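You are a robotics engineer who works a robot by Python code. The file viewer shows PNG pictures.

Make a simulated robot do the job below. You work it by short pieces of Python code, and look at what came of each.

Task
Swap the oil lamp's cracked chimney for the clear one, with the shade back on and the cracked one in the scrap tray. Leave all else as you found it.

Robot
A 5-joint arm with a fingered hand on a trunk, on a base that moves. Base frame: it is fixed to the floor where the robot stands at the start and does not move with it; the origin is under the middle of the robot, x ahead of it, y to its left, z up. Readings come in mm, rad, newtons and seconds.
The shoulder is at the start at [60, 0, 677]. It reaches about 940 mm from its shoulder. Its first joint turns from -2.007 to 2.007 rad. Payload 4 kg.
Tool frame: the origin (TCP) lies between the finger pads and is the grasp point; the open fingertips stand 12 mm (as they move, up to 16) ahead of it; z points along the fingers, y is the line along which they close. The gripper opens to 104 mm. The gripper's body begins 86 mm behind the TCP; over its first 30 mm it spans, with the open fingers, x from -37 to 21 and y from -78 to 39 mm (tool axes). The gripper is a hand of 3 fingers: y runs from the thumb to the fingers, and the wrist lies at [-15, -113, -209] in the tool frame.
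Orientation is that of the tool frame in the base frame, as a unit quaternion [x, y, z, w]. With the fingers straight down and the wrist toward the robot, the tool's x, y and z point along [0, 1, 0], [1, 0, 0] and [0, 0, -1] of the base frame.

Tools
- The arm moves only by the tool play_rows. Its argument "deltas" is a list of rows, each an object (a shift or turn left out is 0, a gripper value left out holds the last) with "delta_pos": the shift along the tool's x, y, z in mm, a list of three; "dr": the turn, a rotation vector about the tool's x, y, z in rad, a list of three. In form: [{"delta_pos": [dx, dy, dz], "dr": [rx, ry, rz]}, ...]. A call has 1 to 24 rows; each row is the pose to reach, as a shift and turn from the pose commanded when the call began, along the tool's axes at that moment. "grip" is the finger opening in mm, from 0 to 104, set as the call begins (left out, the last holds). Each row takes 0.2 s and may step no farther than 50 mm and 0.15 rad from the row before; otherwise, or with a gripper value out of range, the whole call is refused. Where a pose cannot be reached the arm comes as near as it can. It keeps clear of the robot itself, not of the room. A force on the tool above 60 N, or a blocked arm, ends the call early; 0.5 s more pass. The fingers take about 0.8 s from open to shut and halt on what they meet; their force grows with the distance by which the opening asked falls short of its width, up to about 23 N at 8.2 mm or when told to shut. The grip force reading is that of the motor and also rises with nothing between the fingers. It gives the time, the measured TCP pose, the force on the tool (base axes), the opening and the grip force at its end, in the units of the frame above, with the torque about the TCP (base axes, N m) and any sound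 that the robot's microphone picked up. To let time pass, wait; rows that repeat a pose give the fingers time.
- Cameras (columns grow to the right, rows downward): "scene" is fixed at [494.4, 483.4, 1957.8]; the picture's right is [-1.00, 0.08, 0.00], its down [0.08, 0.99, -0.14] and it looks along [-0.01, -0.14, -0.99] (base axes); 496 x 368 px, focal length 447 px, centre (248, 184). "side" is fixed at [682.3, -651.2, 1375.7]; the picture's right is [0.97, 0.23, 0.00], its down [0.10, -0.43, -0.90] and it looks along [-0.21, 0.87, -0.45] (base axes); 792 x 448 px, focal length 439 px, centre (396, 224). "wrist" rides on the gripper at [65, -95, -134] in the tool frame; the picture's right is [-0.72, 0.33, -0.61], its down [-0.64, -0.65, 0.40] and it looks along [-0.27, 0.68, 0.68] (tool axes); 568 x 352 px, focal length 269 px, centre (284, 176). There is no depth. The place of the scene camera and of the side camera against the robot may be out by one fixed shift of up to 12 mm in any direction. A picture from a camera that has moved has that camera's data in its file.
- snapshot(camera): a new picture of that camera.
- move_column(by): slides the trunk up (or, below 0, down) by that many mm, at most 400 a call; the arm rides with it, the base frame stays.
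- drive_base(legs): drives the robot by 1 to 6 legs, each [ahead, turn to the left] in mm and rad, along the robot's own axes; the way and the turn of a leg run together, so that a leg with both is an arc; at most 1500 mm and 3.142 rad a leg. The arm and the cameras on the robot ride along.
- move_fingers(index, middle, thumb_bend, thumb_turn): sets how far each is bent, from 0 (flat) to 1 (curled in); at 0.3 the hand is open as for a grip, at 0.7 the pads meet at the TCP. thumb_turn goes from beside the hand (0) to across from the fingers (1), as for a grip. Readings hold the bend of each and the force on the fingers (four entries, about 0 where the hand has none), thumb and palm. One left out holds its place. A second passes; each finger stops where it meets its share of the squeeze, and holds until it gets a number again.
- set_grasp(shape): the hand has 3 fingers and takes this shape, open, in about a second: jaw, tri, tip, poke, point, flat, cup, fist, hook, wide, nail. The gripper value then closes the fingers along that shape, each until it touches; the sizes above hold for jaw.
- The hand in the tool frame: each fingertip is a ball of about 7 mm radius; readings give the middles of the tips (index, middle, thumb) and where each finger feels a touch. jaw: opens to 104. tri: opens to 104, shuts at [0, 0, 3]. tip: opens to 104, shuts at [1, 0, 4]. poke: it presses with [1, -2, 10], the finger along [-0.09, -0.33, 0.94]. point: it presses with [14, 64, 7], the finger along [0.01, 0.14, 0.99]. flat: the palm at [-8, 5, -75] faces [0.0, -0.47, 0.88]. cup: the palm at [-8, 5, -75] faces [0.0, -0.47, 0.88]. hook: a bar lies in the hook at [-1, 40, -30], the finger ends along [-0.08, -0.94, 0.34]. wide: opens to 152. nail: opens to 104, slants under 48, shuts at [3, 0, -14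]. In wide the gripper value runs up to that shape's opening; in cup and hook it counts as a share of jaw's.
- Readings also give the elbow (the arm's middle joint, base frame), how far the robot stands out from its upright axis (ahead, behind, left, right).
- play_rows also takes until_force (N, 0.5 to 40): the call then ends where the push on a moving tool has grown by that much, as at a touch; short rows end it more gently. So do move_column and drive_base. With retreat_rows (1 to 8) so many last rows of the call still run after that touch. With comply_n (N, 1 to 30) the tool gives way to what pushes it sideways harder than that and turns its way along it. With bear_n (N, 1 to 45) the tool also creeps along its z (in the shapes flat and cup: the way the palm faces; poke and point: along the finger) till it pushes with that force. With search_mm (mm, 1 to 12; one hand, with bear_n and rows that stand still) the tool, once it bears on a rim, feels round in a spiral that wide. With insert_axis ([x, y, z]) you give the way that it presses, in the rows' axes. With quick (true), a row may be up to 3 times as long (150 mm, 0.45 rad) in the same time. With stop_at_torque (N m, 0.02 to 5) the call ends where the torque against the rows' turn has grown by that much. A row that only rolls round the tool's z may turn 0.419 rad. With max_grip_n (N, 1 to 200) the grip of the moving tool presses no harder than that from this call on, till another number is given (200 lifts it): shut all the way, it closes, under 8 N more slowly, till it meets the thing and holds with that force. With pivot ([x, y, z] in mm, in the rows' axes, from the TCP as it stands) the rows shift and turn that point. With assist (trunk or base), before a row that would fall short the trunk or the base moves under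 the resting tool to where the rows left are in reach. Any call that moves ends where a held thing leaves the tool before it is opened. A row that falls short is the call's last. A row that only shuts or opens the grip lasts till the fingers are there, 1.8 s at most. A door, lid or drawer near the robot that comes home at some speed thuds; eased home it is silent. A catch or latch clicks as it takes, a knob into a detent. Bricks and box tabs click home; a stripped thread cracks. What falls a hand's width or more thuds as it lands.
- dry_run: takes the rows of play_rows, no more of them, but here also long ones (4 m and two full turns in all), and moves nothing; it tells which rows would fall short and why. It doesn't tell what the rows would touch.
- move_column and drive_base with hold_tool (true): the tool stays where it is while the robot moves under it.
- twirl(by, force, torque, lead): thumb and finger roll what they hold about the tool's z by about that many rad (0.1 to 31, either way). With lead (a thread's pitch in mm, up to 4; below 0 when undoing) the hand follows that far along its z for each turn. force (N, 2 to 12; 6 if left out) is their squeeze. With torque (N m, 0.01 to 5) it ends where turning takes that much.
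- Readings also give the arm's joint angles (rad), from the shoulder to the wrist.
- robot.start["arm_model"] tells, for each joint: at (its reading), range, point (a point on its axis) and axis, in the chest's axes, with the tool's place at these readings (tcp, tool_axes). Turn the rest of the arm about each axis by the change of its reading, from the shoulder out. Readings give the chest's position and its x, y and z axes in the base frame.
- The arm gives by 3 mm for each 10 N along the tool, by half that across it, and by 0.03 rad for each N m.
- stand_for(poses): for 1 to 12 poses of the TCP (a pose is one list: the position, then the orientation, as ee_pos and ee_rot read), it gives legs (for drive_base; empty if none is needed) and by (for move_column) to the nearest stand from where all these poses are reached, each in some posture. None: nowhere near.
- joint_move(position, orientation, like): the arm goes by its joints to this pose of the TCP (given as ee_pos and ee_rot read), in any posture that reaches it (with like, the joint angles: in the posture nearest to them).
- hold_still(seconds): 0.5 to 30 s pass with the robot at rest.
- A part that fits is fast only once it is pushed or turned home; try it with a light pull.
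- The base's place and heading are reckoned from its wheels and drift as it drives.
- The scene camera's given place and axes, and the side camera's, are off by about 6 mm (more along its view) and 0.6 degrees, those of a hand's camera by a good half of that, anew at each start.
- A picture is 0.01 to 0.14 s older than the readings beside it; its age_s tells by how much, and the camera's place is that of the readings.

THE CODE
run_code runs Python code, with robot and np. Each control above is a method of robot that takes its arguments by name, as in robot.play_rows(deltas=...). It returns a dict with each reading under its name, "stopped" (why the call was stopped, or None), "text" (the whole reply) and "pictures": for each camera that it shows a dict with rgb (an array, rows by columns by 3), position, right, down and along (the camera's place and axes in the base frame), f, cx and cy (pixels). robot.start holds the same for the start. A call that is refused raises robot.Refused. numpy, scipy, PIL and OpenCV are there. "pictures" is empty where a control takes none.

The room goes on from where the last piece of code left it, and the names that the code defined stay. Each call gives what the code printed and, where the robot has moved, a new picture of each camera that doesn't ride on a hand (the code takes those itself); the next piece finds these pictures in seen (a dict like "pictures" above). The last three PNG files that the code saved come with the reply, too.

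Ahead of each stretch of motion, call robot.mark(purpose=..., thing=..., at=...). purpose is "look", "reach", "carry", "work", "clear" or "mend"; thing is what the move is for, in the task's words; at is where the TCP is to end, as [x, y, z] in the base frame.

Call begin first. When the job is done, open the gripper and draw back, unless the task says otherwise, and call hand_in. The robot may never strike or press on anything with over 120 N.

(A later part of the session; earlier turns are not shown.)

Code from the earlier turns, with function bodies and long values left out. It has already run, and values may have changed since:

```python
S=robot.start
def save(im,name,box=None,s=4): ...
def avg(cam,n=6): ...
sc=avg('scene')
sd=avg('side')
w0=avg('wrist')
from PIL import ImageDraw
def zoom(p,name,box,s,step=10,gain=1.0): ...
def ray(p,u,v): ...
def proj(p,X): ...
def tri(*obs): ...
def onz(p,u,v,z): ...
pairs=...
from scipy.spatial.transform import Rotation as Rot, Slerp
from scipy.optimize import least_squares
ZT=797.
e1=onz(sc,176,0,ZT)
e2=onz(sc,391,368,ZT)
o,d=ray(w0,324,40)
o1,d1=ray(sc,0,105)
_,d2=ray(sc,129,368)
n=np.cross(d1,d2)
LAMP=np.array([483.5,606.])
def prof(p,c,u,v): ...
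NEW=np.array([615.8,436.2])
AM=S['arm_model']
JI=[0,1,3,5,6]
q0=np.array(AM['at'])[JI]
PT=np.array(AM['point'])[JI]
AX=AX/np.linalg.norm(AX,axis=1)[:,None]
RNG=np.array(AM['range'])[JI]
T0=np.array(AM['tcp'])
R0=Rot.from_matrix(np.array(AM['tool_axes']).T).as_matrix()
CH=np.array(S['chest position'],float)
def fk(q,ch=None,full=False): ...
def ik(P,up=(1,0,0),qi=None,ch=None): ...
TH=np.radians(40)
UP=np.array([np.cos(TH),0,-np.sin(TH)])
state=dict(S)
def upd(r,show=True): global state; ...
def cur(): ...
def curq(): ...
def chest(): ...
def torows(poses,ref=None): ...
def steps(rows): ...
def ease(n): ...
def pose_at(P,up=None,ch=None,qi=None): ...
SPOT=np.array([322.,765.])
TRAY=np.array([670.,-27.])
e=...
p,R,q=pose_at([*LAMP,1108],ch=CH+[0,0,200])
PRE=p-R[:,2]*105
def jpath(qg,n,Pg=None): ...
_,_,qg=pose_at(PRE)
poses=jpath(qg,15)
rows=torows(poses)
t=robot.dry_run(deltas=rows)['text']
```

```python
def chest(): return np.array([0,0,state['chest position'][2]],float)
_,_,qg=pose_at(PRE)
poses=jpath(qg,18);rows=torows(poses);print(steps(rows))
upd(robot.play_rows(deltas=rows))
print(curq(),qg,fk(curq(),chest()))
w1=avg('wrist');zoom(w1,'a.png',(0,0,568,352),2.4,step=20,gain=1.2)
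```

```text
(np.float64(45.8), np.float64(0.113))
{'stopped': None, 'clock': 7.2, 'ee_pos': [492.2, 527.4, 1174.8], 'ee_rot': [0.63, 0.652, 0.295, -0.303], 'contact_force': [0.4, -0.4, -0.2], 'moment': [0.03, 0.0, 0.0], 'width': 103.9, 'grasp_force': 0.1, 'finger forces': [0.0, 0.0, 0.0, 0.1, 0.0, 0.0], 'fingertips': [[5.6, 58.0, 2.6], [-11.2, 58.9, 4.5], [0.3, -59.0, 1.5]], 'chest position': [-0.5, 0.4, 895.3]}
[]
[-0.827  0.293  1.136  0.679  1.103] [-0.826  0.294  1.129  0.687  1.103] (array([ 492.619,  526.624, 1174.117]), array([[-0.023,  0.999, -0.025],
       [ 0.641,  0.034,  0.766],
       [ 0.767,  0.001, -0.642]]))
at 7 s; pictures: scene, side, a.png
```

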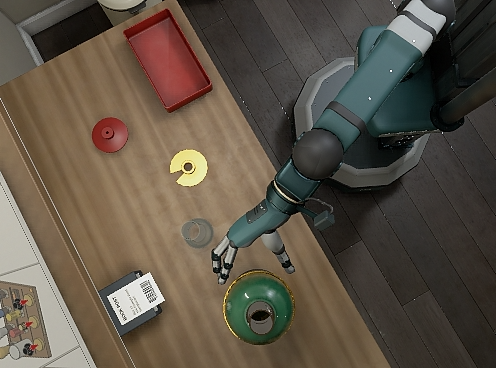

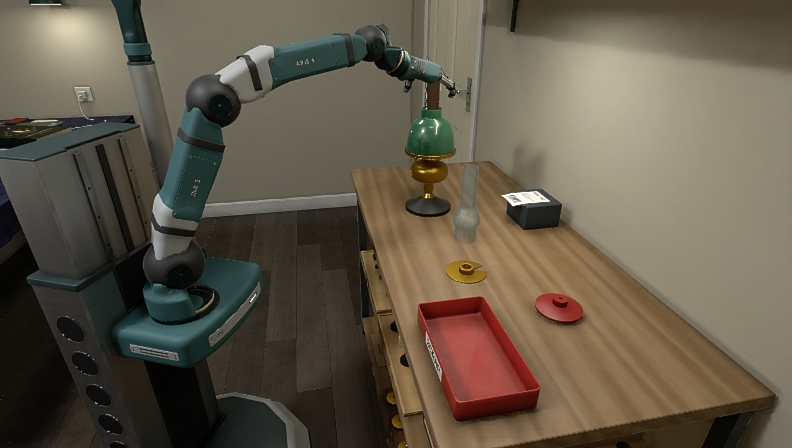

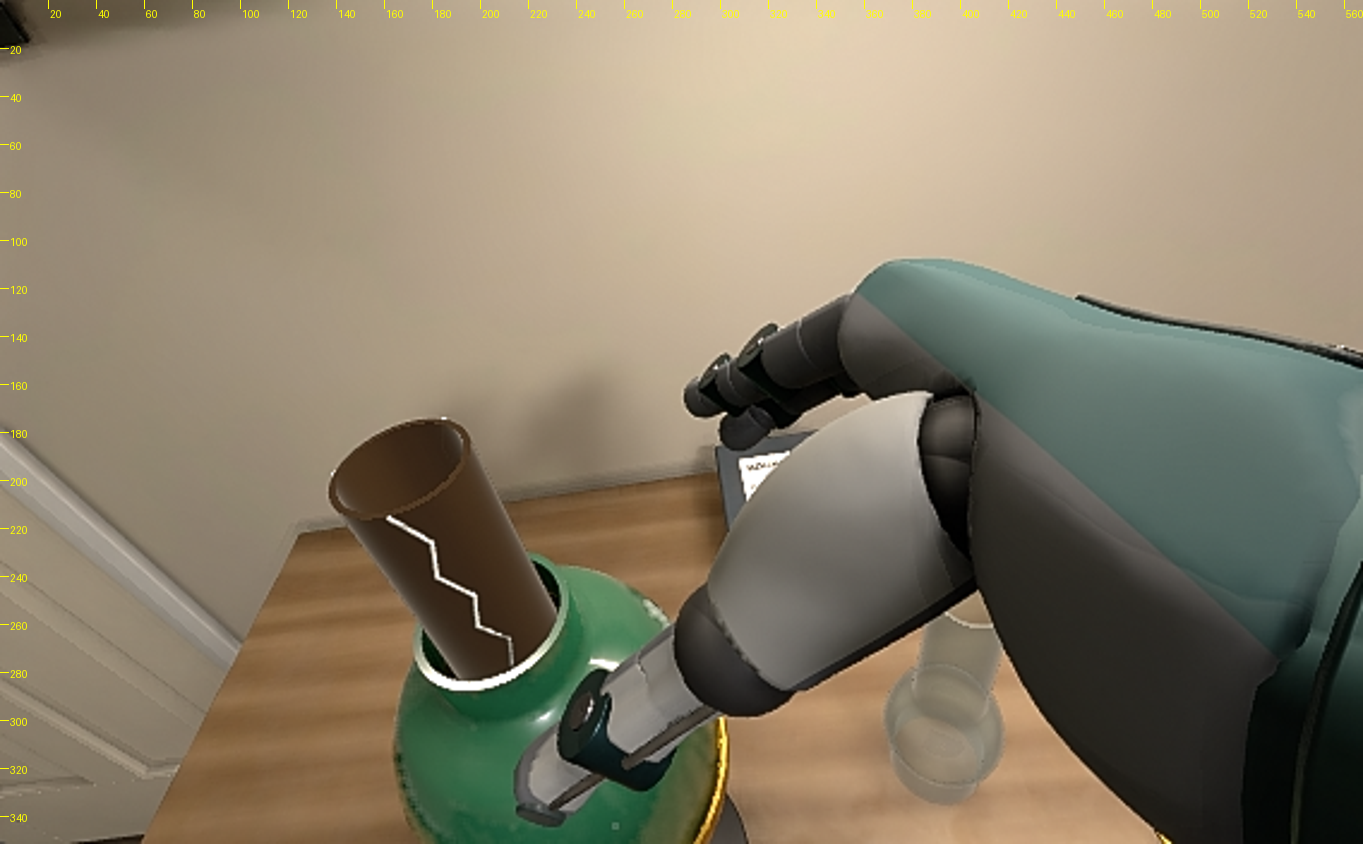

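```python
def circ(c,r,ax=(0,0,1),n=72):
    ax=np.array(ax,float);ax/=np.linalg.norm(ax);a=np.cross(ax,[1,0.01,0.02]);a/=np.linalg.norm(a);b=np.cross(ax,a)
    t=np.linspace(0,2*np.pi,n,endpoint=False);return np.array(c)+r*(np.outer(np.cos(t),a)+np.outer(np.sin(t),b))
def over(p,name,box,s,sets,step=10,gain=1.3):
    I=zoom(p,name,box,s,step,gain);d=ImageDraw.Draw(I)
    cols=[(255,0,0),(0,255,255),(255,0,255),(255,255,0),(0,0,255),(0,255,0)]
    for i,X in enumerate(sets):
        for u,v in np.atleast_2d(proj(p,X)):
            x=(u-box[0])*s;y=(v-box[1])*s;d.ellipse([x-1.2,y-1.2,x+1.2,y+1.2],fill=cols[i%6])
    I.save(name)
P,R=cur();tips=np.array(state['fingertips'])@R.T+P
def ball(p,c,r): return circ(c,r,np.array(c)-p['position'],30)
sets=[circ([*LAMP,1192],20),circ([*LAMP,1112.6],28.8),circ([*LAMP,1088.5],28.8),circ([*LAMP,995],76)]
over(w1,'a.png',(125,140,325,352),6,sets+[np.vstack([ball(w1,t,7) for t in tips])])
sc1=avg('scene');sd1=avg('side')
over(sc1,'b.png',(190,230,320,350),9,sets+[np.vstack([ball(sc1,t,7) for t in tips])])
over(sd1,'c.png',(390,50,480,170),9,sets+[np.vstack([ball(sd1,t,7) for t in tips])])
print(w1['position'],(w1['position']-P)@R,np.array([w1[k] for k in('right','down','along')])@R)
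```

```text
[ 400.   462.5 1309.9] [  63.988  -93.897 -134.364] [[-0.721  0.325 -0.613]
 [-0.638 -0.655  0.404]
 [-0.27   0.682  0.679]]
at 7 s; pictures: a.png, b.png, c.png
```

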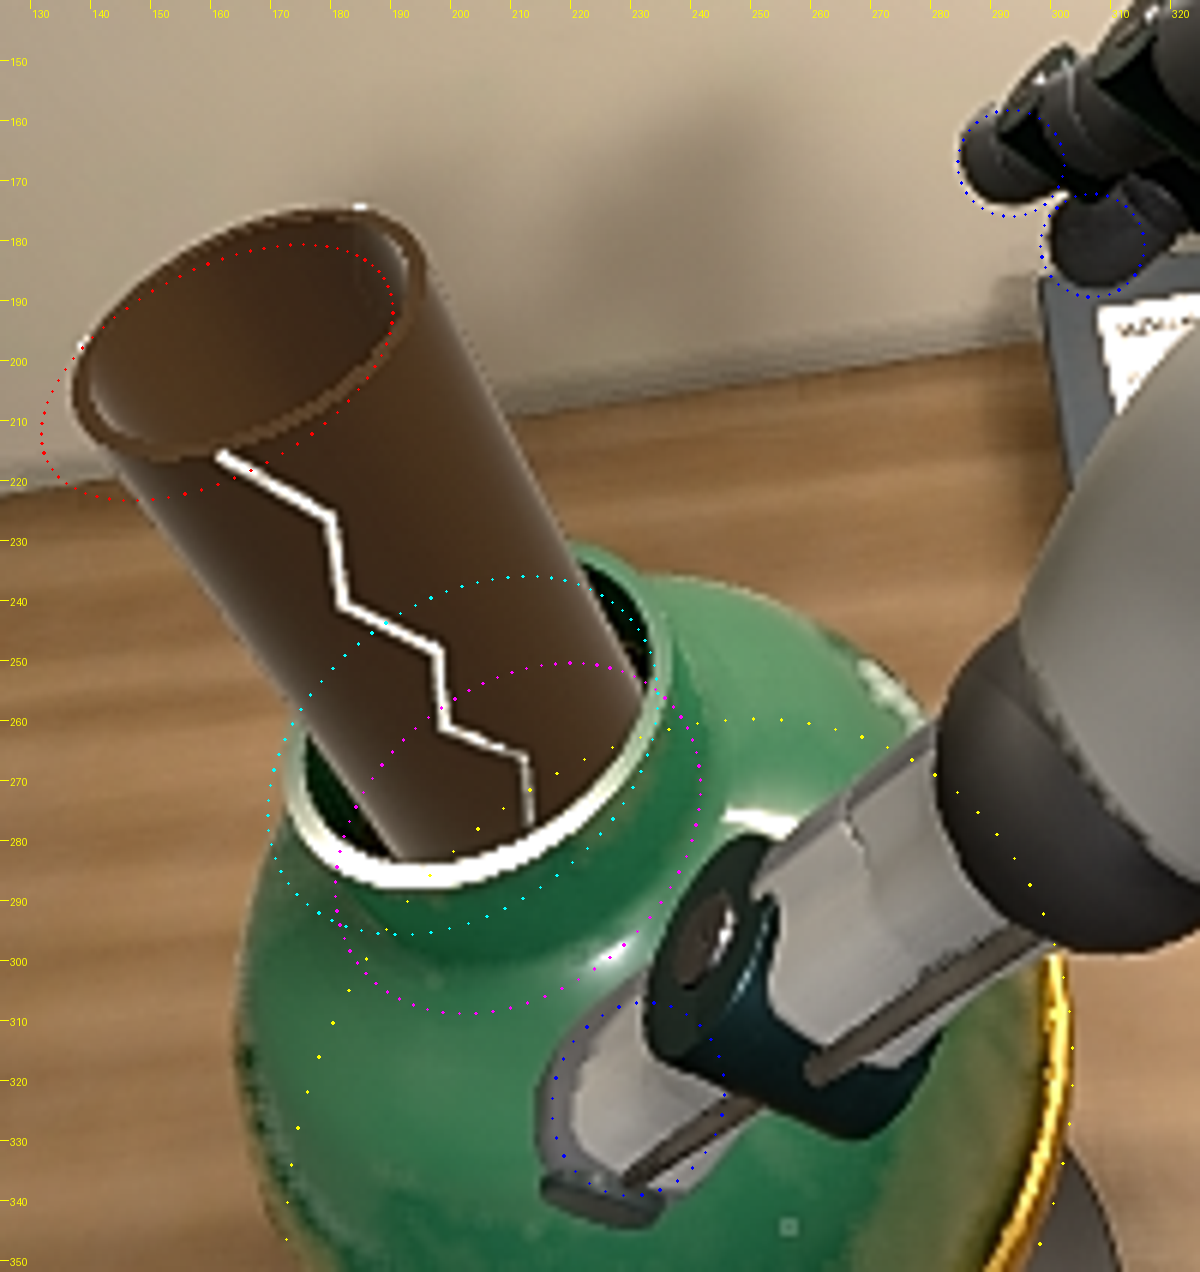

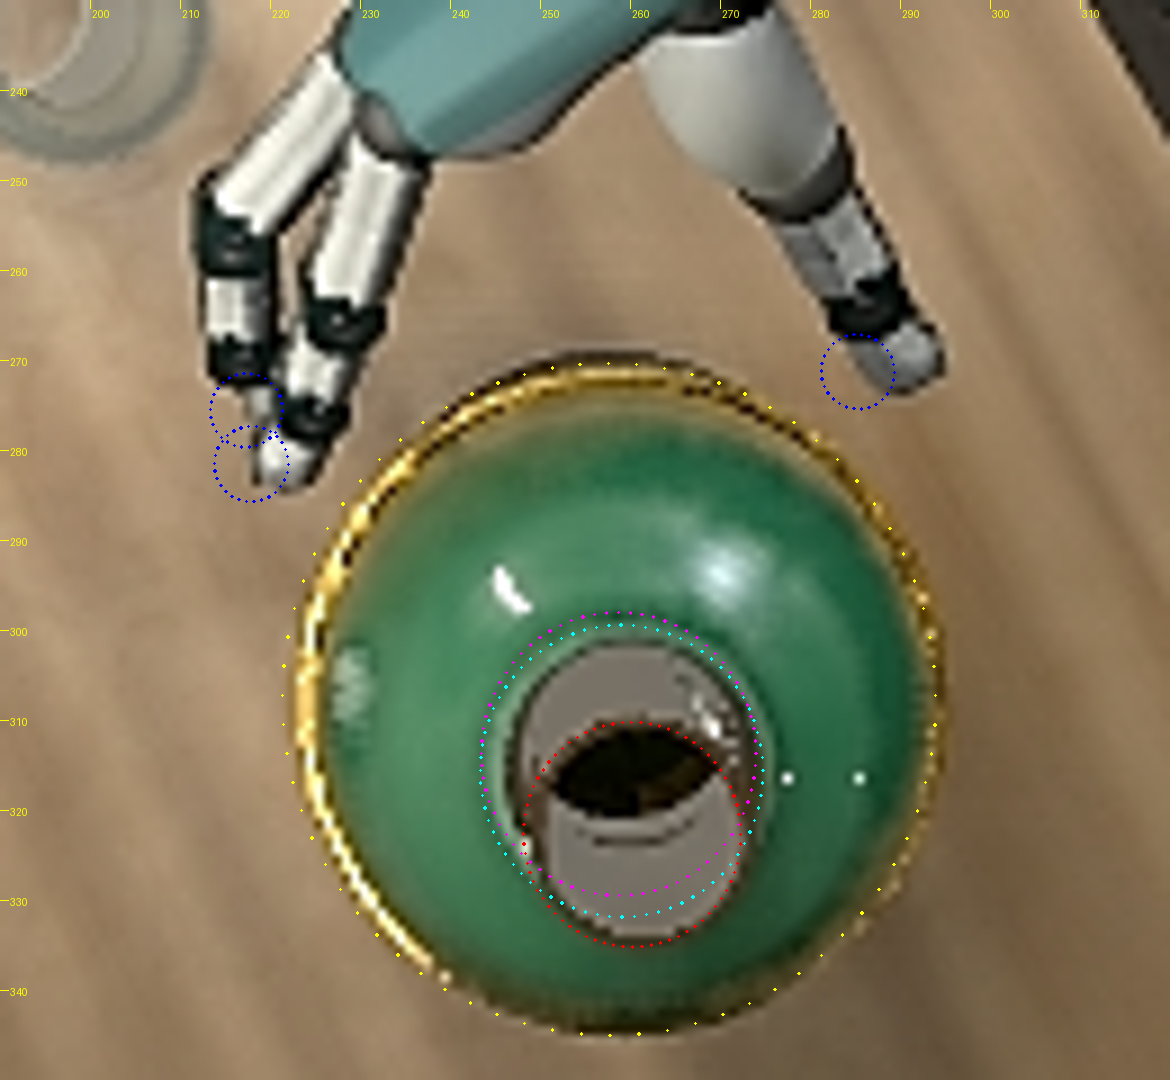

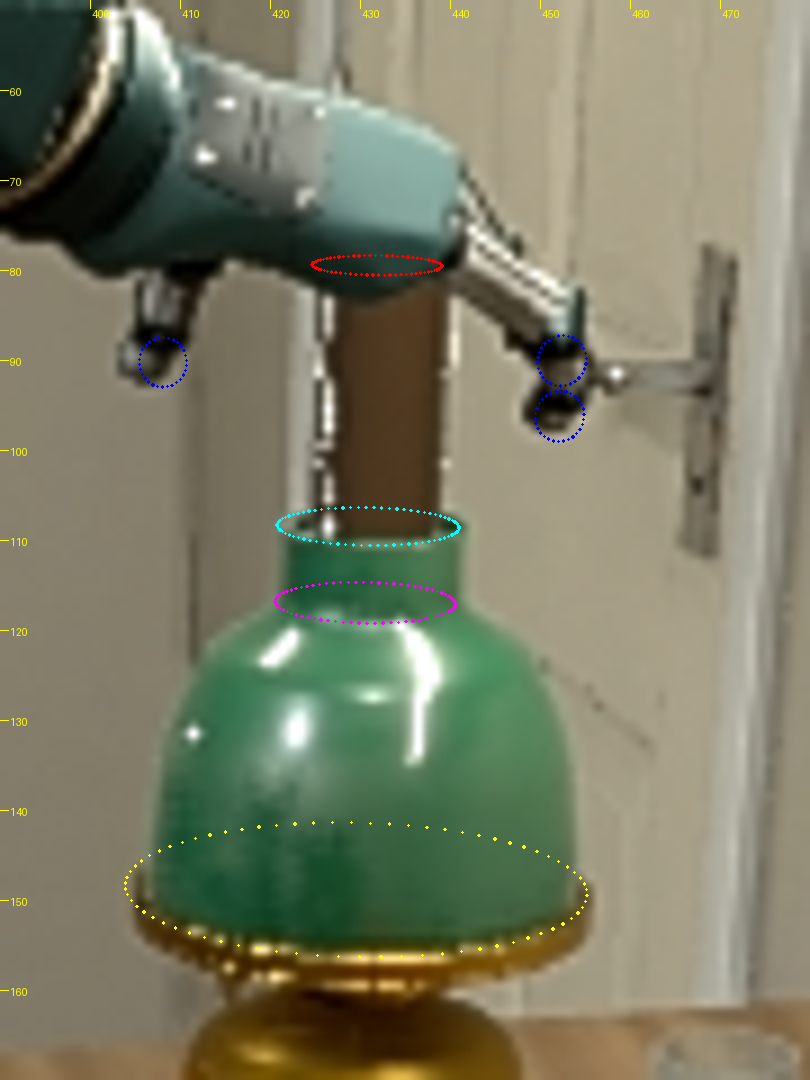

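```python
def adj(p,c):
    # c: shift(3) and rotvec(3) in the camera's own axes
    B=np.array([p['right'],p['down'],p['along']],float).T;B=Rot.from_matrix(B).as_matrix()
    B2=B@Rot.from_rotvec(c[3:6]).as_matrix();q=dict(p)
    q['position']=np.array(p['position'])+B@c[:3];q['right'],q['down'],q['along']=B2.T;return q
def cdist(p,X,pts):
    U=proj(p,X);A=U;Bv=np.roll(U,-1,0)-U;out=[]
    for q in pts:
        t=np.clip(((q-A)*Bv).sum(1)/(Bv*Bv).sum(1),0,1);D=q-(A+t[:,None]*Bv);i=np.argmin((D*D).sum(1))
        out.append((Bv[i,0]*D[i,1]-Bv[i,1]*D[i,0])/np.linalg.norm(Bv[i]))
    return np.array(out)
def cyl(p,c,r,pts,ax=(0,0,1)):
    out=[];ax=np.array(ax,float)
    for u,v in pts:
        o,d=ray(p,u,v);n=np.cross(d,ax);n/=np.linalg.norm(n);out.append((abs((np.array(c)-o)@n)-r)*p['f']/np.linalg.norm(np.array(c)-o))
    return np.array(out)
Z=lambda pts,o,s:np.array(pts,float)/s+o
wt=Z([(71,385),(345,207),(427,270),(165,461),(330,404),(401,340),(220,237),(130,300),(100,440),(405,222)],(125,140),6)
wn=Z([(286,780),(420,889),(330,862),(520,866),(600,805),(672,670),(650,585),(585,543)],(125,140),6)
wc=Z([(130,487),(290,705),(385,845),(470,362),(570,545),(635,670)],(125,140),6)
wtip=Z([(1006,155),(1096,240),(590,1103)],(125,140),6)
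sctip=Z([(287,459),(912,358)],(190,230),9);sdtip=Z([(549,406),(146,358)],(390,50),9)
P1,R1=cur();tips1=np.array(state['fingertips'])@R1.T+P1
def res(x):
    cs,cd,cw=x[:6],x[6:12],x[12:18];a,b,w=adj(sc,cs),adj(sd,cd),adj(w1,cw);wz=adj(w0,cw)
    T=x[18:21];N=x[21:24];rt,rn=x[24:26];NT=x[26:29];r=[]
    r+=[cs[:3]/8,cs[3:]/0.008,cd[:3]/8,cd[3:]/0.008,cw[:3]/2.5,cw[3:]/0.005]
    r+=[(proj(a,T)-pairs['oldtop'][0])/.4,(proj(b,T)-pairs['oldtop'][1])/.4,(proj(a,N)-pairs['necktop'][0])/.4,(proj(b,N)-pairs['necktop'][1])/.4]
    r+=[(proj(a,NT)-pairs['newtop'][0])/.4,(proj(b,NT)-pairs['newtop'][1])/.4,(proj(wz,NT)-[353.5,301])/2]
    r+=[cdist(w,circ(T,rt),wt)/.6,cdist(w,circ(N,rn),wn)/.6,cyl(w,T,rt,wc)/.8,[(rt-20)/.7,(rn-28.6)/.7],(T[:2]-N[:2])/.7]
    r+=[((proj(w,tips1)-wtip)/np.array([[1.],[1.],[3.]])).ravel(),((proj(a,tips1[[0,2]])-sctip)/np.array([[.6],[1.]])).ravel(),((proj(b,tips1[[1,2]])-sdtip)/np.array([[.5],[.7]])).ravel()]
    for i,k in enumerate(['goldtop','goldnotch1','goldnotch2','redtop','tray2','tray4']):
        X=x[29+3*i:32+3*i];r+=[(proj(a,X)-pairs[k][0])/.7,(proj(b,X)-pairs[k][1])/.7]
    return np.concatenate([np.ravel(v) for v in r])
x0=np.r_[np.zeros(18),*LAMP,1192,*LAMP,1112.6,20,28.6,*NEW,1005,np.concatenate([tri((sc,*pairs[k][0]),(sd,*pairs[k][1]))[0] for k in ['goldtop','goldnotch1','goldnotch2','redtop','tray2','tray4']])]
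fit=least_squares(res,x0,x_scale='jac');x=fit.x;sig=np.sqrt(np.diag(np.linalg.inv(fit.jac.T@fit.jac)))
print(x[:18].reshape(3,6));print('top',x[18:21],sig[18:21],'neck',x[21:24],sig[21:24],x[24:26],'new',x[26:29],sig[26:29]);print(x[29:].reshape(-1,3));print(fit.fun.round(1))
CS,CD,CW=x[:6],x[6:12],x[12:18]
T,N=x[18:21],x[21:24]
w=adj(w1,CW)
over(w,'a.png',(125,140,325,352),6,[circ(T,x[24]),circ(N,x[25]),circ(N-[0,0,24],x[25]),circ(N-[0,0,119],76),np.vstack([ball(w,t,7) for t in tips1])],gain=1.6)
```

```text
[[-4.777 -0.08   5.886 -0.004 -0.003  0.005]
 [ 2.215  0.5    6.007  0.     0.002  0.001]
 [ 0.989  1.365  2.242  0.001 -0.002 -0.004]]
top [ 490.083  605.747 1190.017] [0.686 0.929 0.888] neck [ 489.984  605.682 1112.343] [0.7   0.938 1.25 ] [20.608 28.926] new [ 621.17   437.627 1005.113] [1.359 1.588 1.837]
[[ 640.935  264.084  814.722]
 [ 690.182  274.831  800.63 ]
 [ 676.229  299.416  799.213]
 [ 842.154  160.224  829.42 ]
 [ 561.575   60.918  837.997]
 [ 787.209 -107.081  838.977]]
[-0.6 -0.   0.7 -0.4 -0.4  0.7  0.3  0.1  0.8  0.1  0.2  0.1  0.4  0.5  0.9  0.3 -0.4 -0.8  0.  -0.5  0.2  0.3 -0.1  0.7  0.3 -0.9 -0.4  0.  -0.4
 -0.1 -0.5  0.3  0.6  0.3 -0.1  0.4 -0.4 -0.2 -0.6 -1.5 -0.8  1.3  0.1  0.2 -0.   0.5 -0.8 -0.4  0.1  0.6 -0.3  0.1  1.9 -1.5  0.2  0.9  0.9  0.5
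  0.1  0.1  0.2 -0.  -1.1 -0.3  1.7 -0.4  0.9 -0.4 -1.1  0.4 -0.6  1.   0.3 -0.2  0.3 -0.1  0.3 -0.   0.2 -0.   0.2 -0.   0.  -0.   0.  -0.  -0.2
  0.  -0.2  0.  -0.1  0.  -0.1 -0.   0.2 -0.   0.1 -0. ]
at 7 s; pictures: a.png
```

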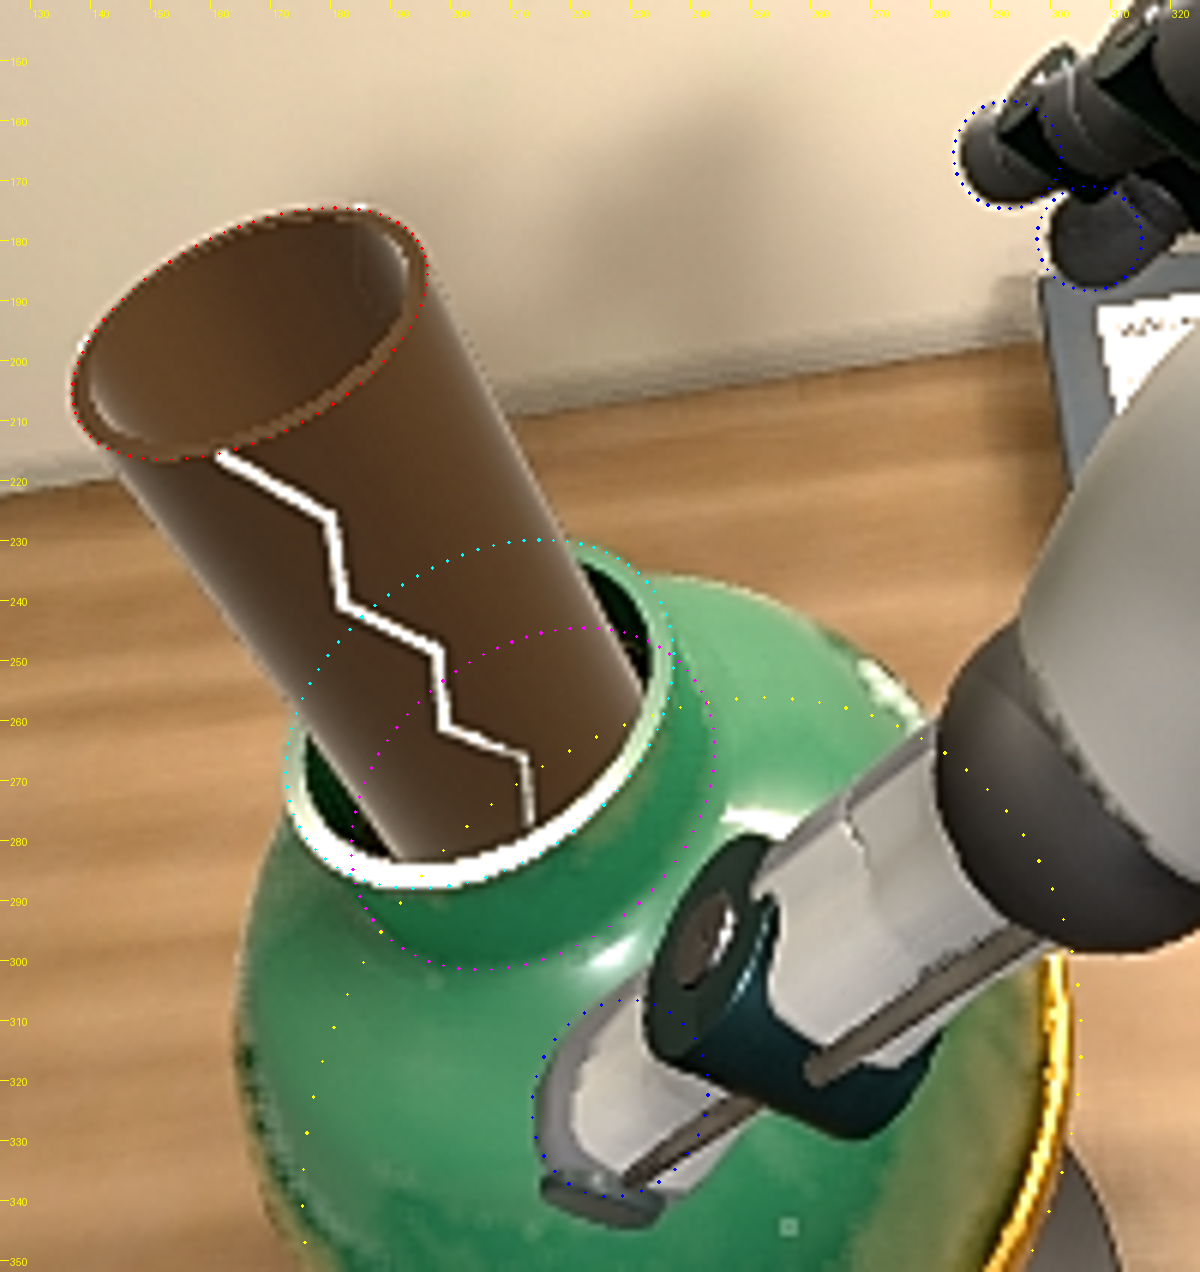

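```python
LAMP=np.array([490.0,605.7]);NEW=np.array([621.2,437.6]);ZT=796.5
def line(Pg,n,up=None,e=None,via=None):
    p0,r0=cur();u0=r0.T@[0,0,1.];u1=UP if up is None else np.array(up,float);qi=curq();out=[]
    pm,Rm,_=pose_at(p0,u0,qi=qi);dR=r0@Rm.T
    dyaw=Rot.from_rotvec([0,0,Rot.from_matrix(dR).as_rotvec()[2]]).as_matrix()
    for s in (ease(n) if e is None else e):
        P=p0+(np.array(Pg)-p0)*s if via is None else via(s)
        p,R,qi=pose_at(P,u0+(u1-u0)*s,qi=qi);out.append((p,dyaw@R))
    return out
def fwd(R):
    f=R[:,2].copy();f[2]=0;return f/np.linalg.norm(f)
_,Rg,_=pose_at([*LAMP,1108])
G=np.r_[LAMP,1108.3]-3*fwd(Rg)
robot.mark(purpose='reach',thing='shade',at=G.tolist())
rows=torows(line(G,9));print(G,steps(rows))
upd(robot.play_rows(deltas=rows))
w2=avg('wrist');w=adj(w2,CW);P,R=cur();tips=np.array(state['fingertips'])@R.T+P;print(tips)
over(w,'a.png',(150,80,380,352),5,[circ(T,20.6),circ(N,28.9),circ(N-[0,0,24],28.9),np.vstack([ball(w,t,7) for t in tips])],gain=1.5)
s=adj(avg('side'),CD);over(s,'b.png',(390,50,480,170),9,[circ(T,20.6),circ(N,28.9),circ(N-[0,0,24],28.9),np.vstack([ball(s,t,7) for t in tips])])
s=adj(avg('scene'),CS);over(s,'c.png',(200,250,320,360),9,[circ(T,20.6),circ(N,28.9),circ(N-[0,0,24],28.9),np.vstack([ball(s,t,7) for t in tips])])
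```

```text
[ 490.325  602.718 1108.3  ] (np.float64(17.4), np.float64(0.012))
{'stopped': None, 'clock': 9.4, 'ee_pos': [492.2, 602.2, 1107.5], 'ee_rot': [0.609, 0.672, 0.28, -0.315], 'contact_force': [-0.2, -0.7, 0.1], 'moment': [0.04, 0.01, -0.02], 'width': 103.9, 'grasp_force': 0.0, 'finger forces': [0.0, 0.1, 0.0, 0.0, 0.0, 0.0], 'fingertips': [[5.6, 58.0, 2.6], [-11.2, 58.9, 4.5], [0.3, -59.0, 1.5]], 'chest position': [-0.6, 0.5, 895.3]}
[]
[[ 549.349  613.659 1109.678]
 [ 551.094  604.408 1095.605]
 [ 433.365  597.543 1107.196]]
at 9 s; pictures: scene, side, a.png, b.png, c.png
```

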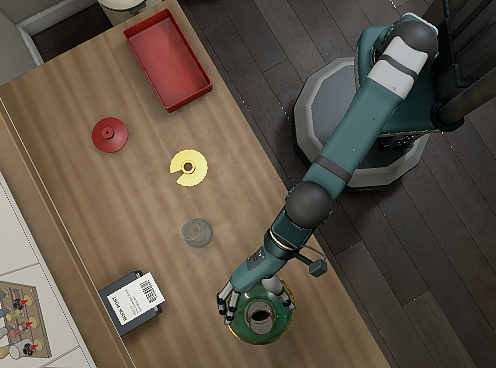

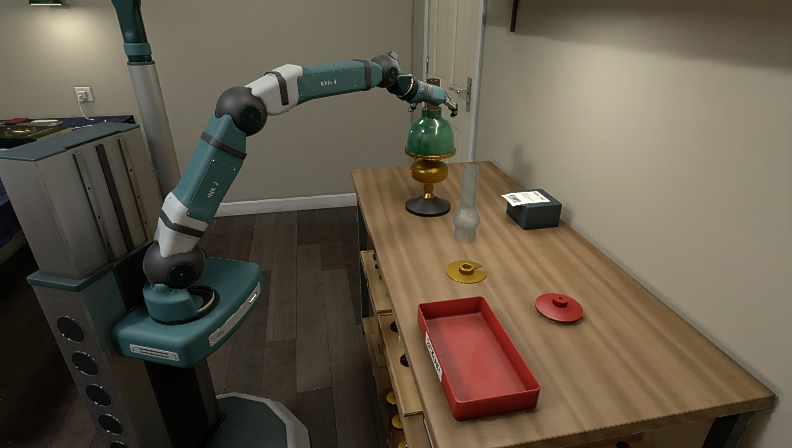

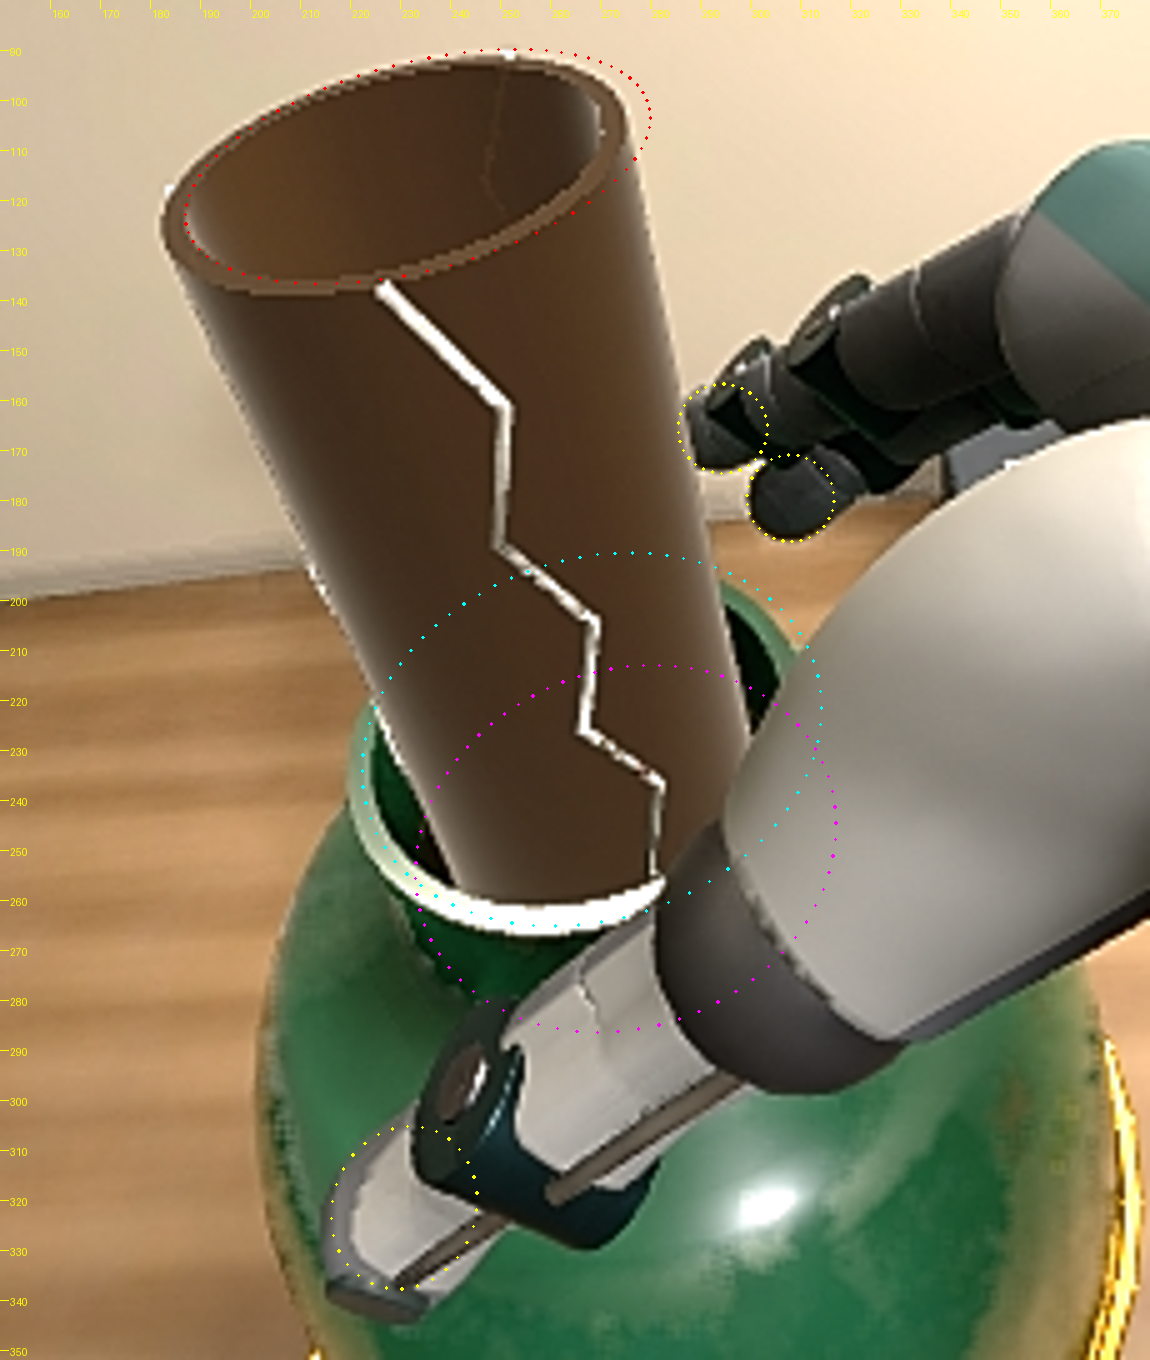

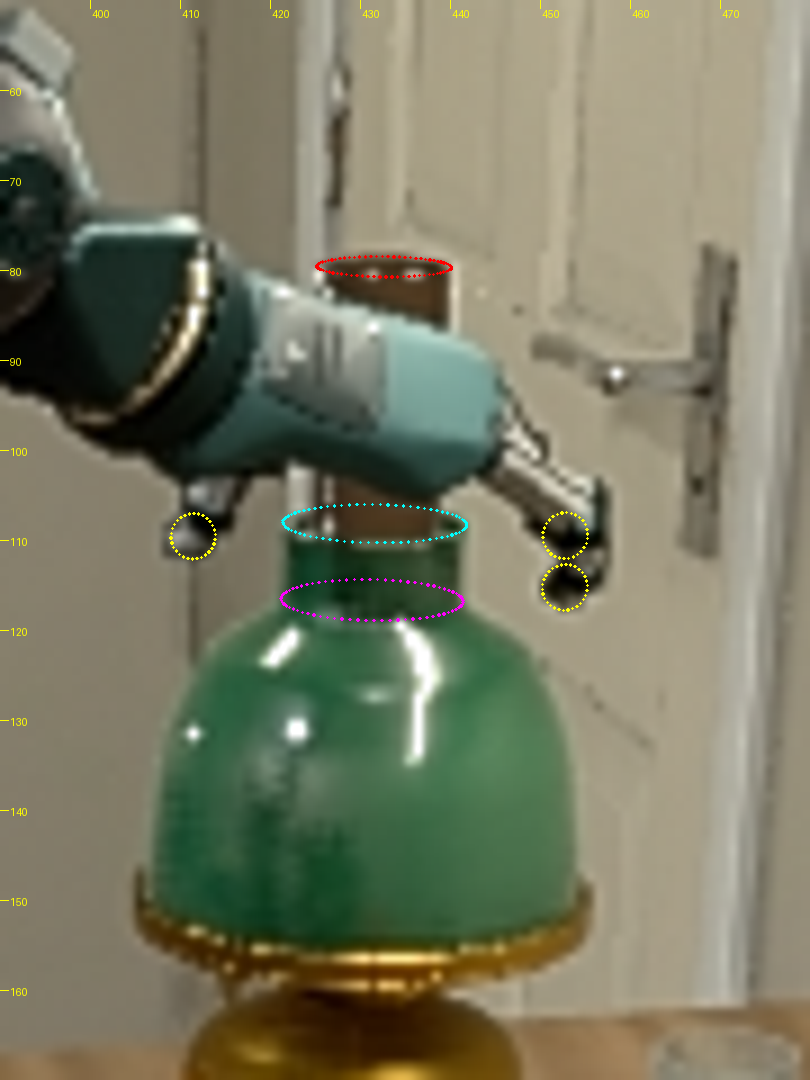

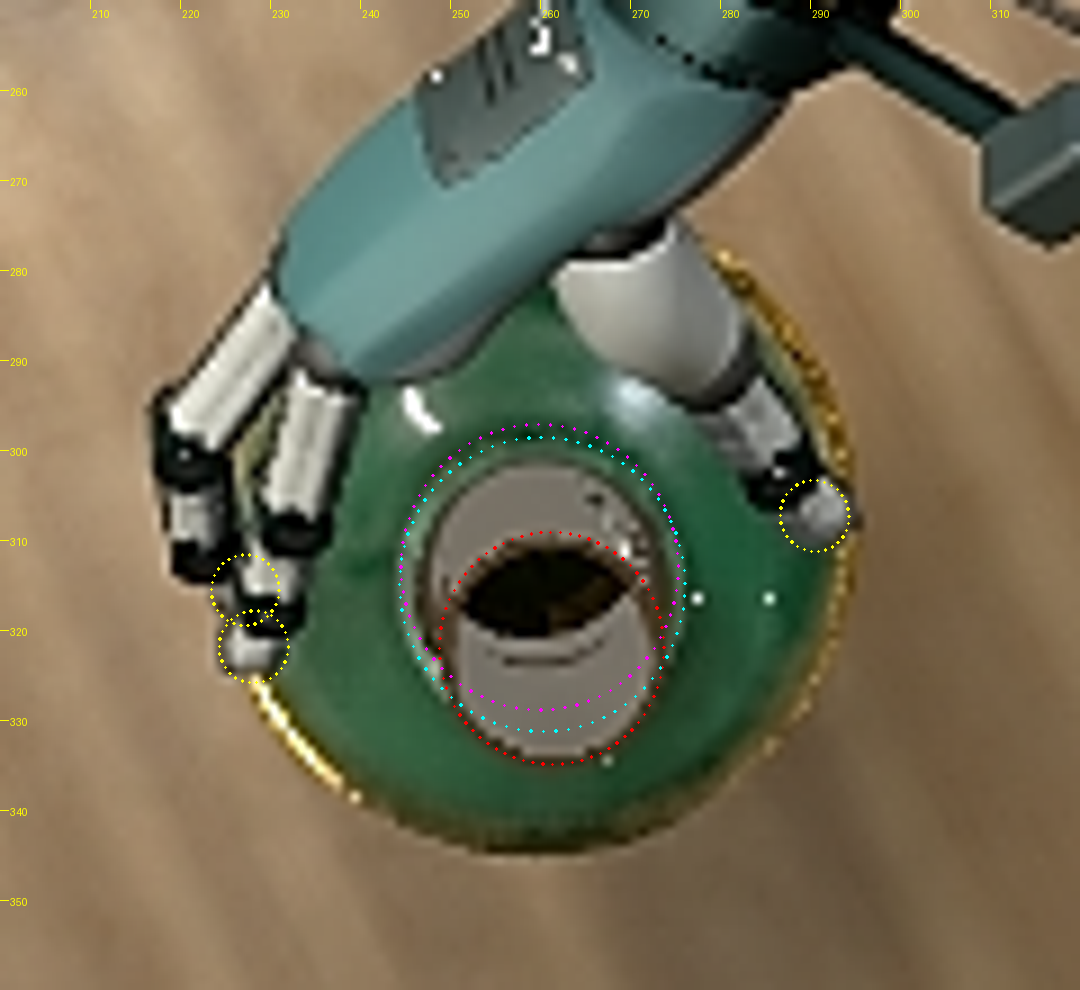

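```python
print(fk(curq(),chest())[0],w2['position']-R@np.array([65,-95,-134.]))
robot.mark(purpose='reach',thing='shade',at=G.tolist())
upd(robot.play_rows(deltas=[{'delta_pos':[0,-1.8,0]}]*6,grip=0,max_grip_n=13));print(state['text'])
w3=avg('wrist');zoom(w3,'a.png',(150,80,380,352),5,gain=1.5)
s=avg('scene');zoom(s,'b.png',(200,250,320,360),9)
```

```text
[ 491.644  601.854 1107.327] [ 491.868  602.141 1107.22 ]
{'stopped': None, 'clock': 11.0, 'ee_pos': [487.5, 602.3, 1107.1], 'ee_rot': [0.608, 0.672, 0.281, -0.316], 'contact_force': [1.3, -0.5, 0.1], 'moment': [-0.01, -0.03, 0.0], 'width': 59.0, 'grasp_force': 0.1, 'finger forces': [1.1, 0.0, 0.0, 0.0, 0.1, 0.0], 'fingertips': [[5.7, 36.1, 4.5], [-10.6, 36.9, 4.4], [0.1, -37.2, 3.5]], 'chest position': [-0.5, 0.4, 895.3]}
['mean force: [0.0, -0.15, -0.11]', 'touch: [[6.4, 30.3, 5.0], -, -]']
clock: 11.0
ee_pos: [487.5, 602.3, 1107.1]
ee_rot: [0.608, 0.672, 0.281, -0.316]
contact_force: [1.3, -0.5, 0.1]
mean force: [0.0, -0.15, -0.11]
moment: [-0.01, -0.03, 0.0]
width: 59.0
grasp_force: 0.1
shape: jaw
bend: [0.48, 0.47, 0.48, 0.99]
finger forces: [1.1, 0.0, 0.0, 0.0, 0.1, 0.0]
fingertips: [[5.7, 36.1, 4.5], [-10.6, 36.9, 4.4], [0.1, -37.2, 3.5]]
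touch: [[6.4, 30.3, 5.0], -, -]
joint angles: [-0.899, 0.463, 0.0, 1.075, 0.0, 0.578, 1.108]
elbow: [174.2, 147.2, 1184.3]
joints allow a turn about the tool's z of: [0.0, 0.0]
trunk travel left (down, up): [-410.0, 580.0]
robot x, y, heading: [-0.1, 1.5, -0.001]
stands out: [561.0, 286.0, 624.0, 326.0]
chest position: [-0.5, 0.4, 895.3]
chest axes: [[1.0, 0.0, -0.0001], [0.0, 1.0, -0.0002], [0.0001, 0.0002, 1.0]]
at 11 s; pictures: scene, side, a.png, b.png
```

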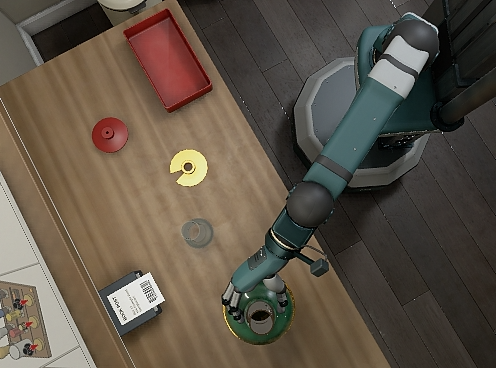

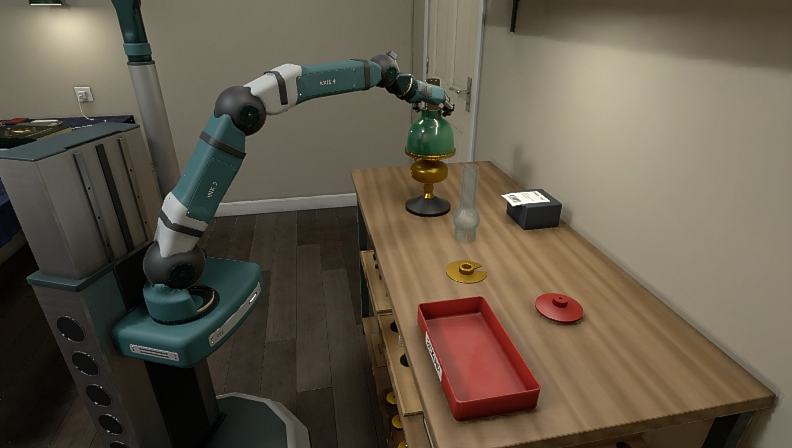

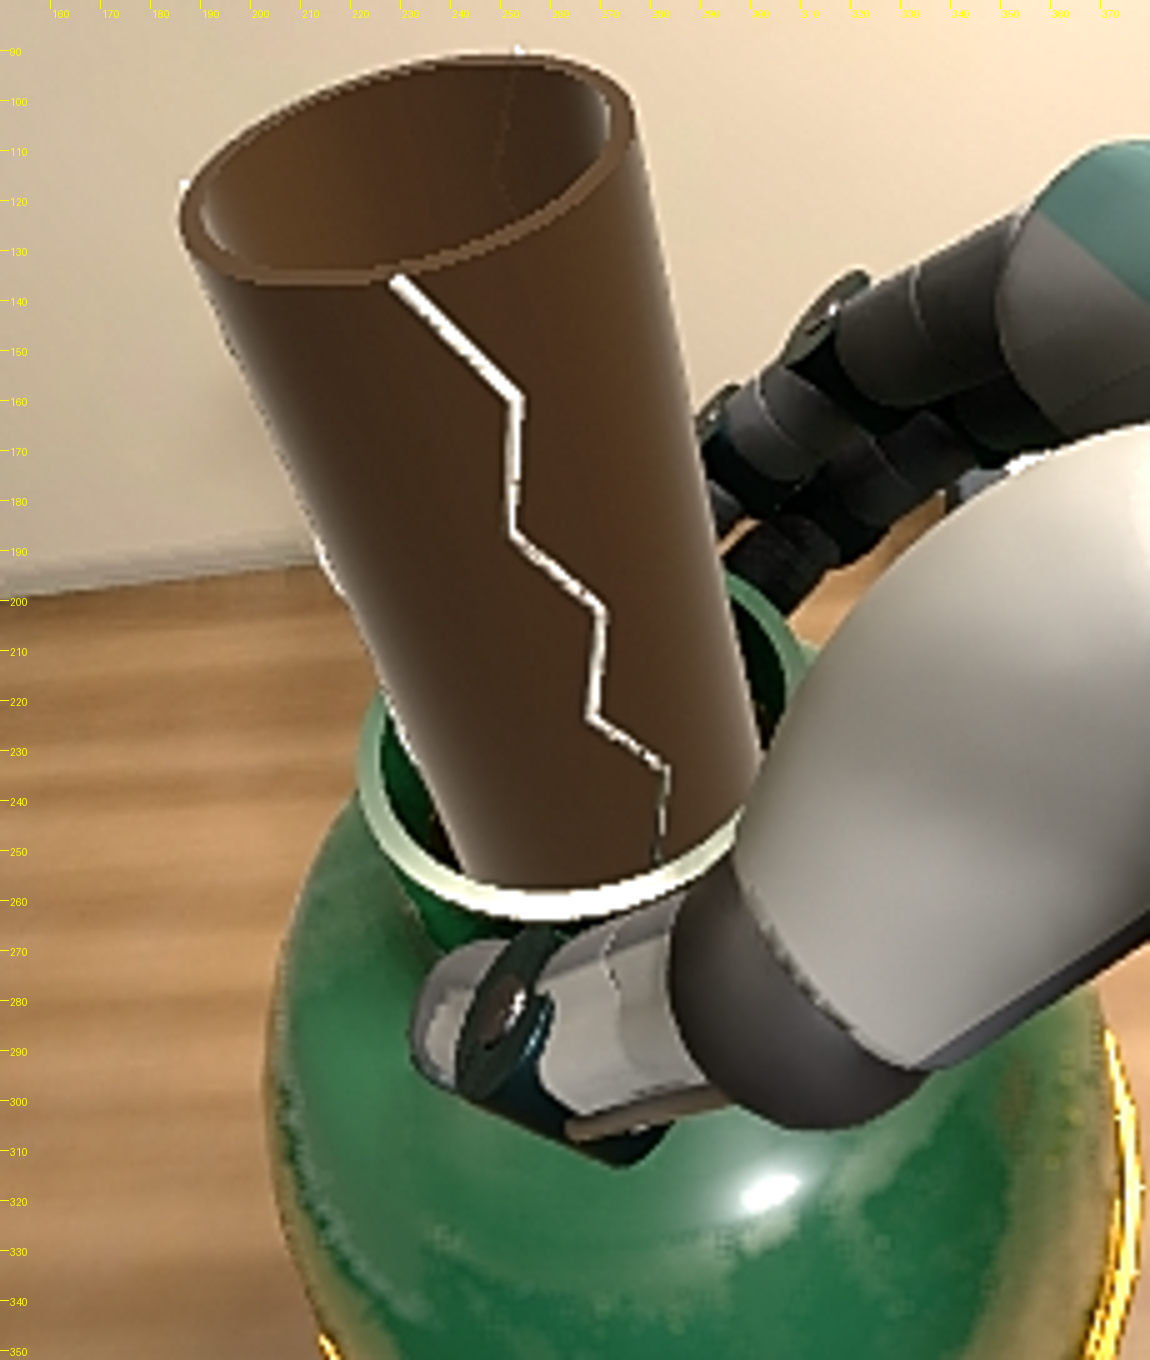

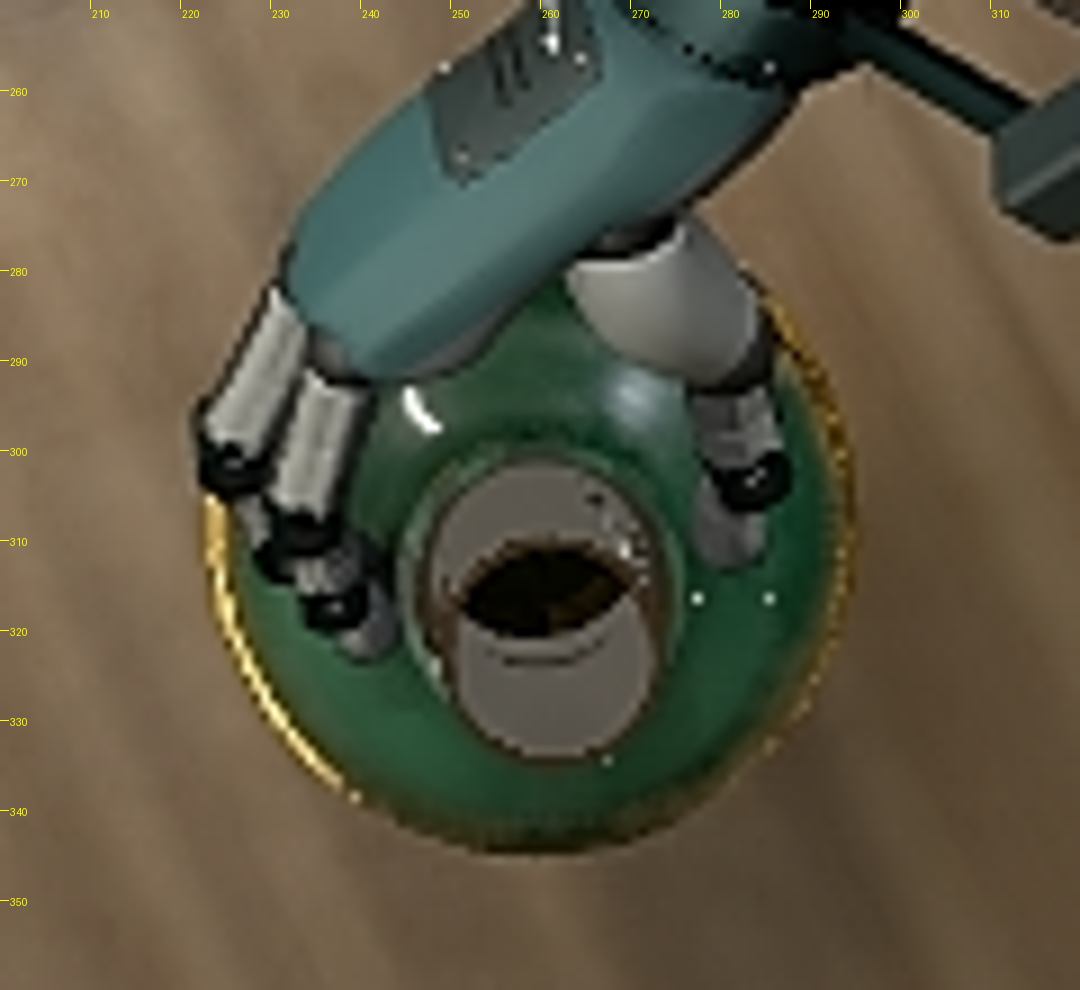

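```python
upd(robot.hold_still(seconds=0.8))
w3=avg('wrist');zoom(w3,'a.png',(150,80,380,352),4,gain=1.5)
```

```text
{'stopped': None, 'clock': 11.8, 'ee_pos': [487.0, 602.3, 1107.1], 'ee_rot': [0.609, 0.672, 0.28, -0.316], 'contact_force': [-0.1, -0.5, -0.7], 'moment': [0.03, 0.0, 0.0], 'width': 52.4, 'grasp_force': 12.8, 'finger forces': [6.8, 3.7, 0.0, 0.0, 10.2, 0.0], 'fingertips': [[5.4, 34.1, 4.1], [-10.9, 33.3, 3.5], [-0.5, -34.2, 2.7]], 'chest position': [-0.6, 0.3, 895.3]}
['mean force: [0.07, -0.34, 0.04]', 'touch: [[5.7, 30.4, 4.0], [-10.3, 28.3, 2.9], [1.1, -28.5, 4.2]]']
at 12 s; pictures: scene, side, a.png
```

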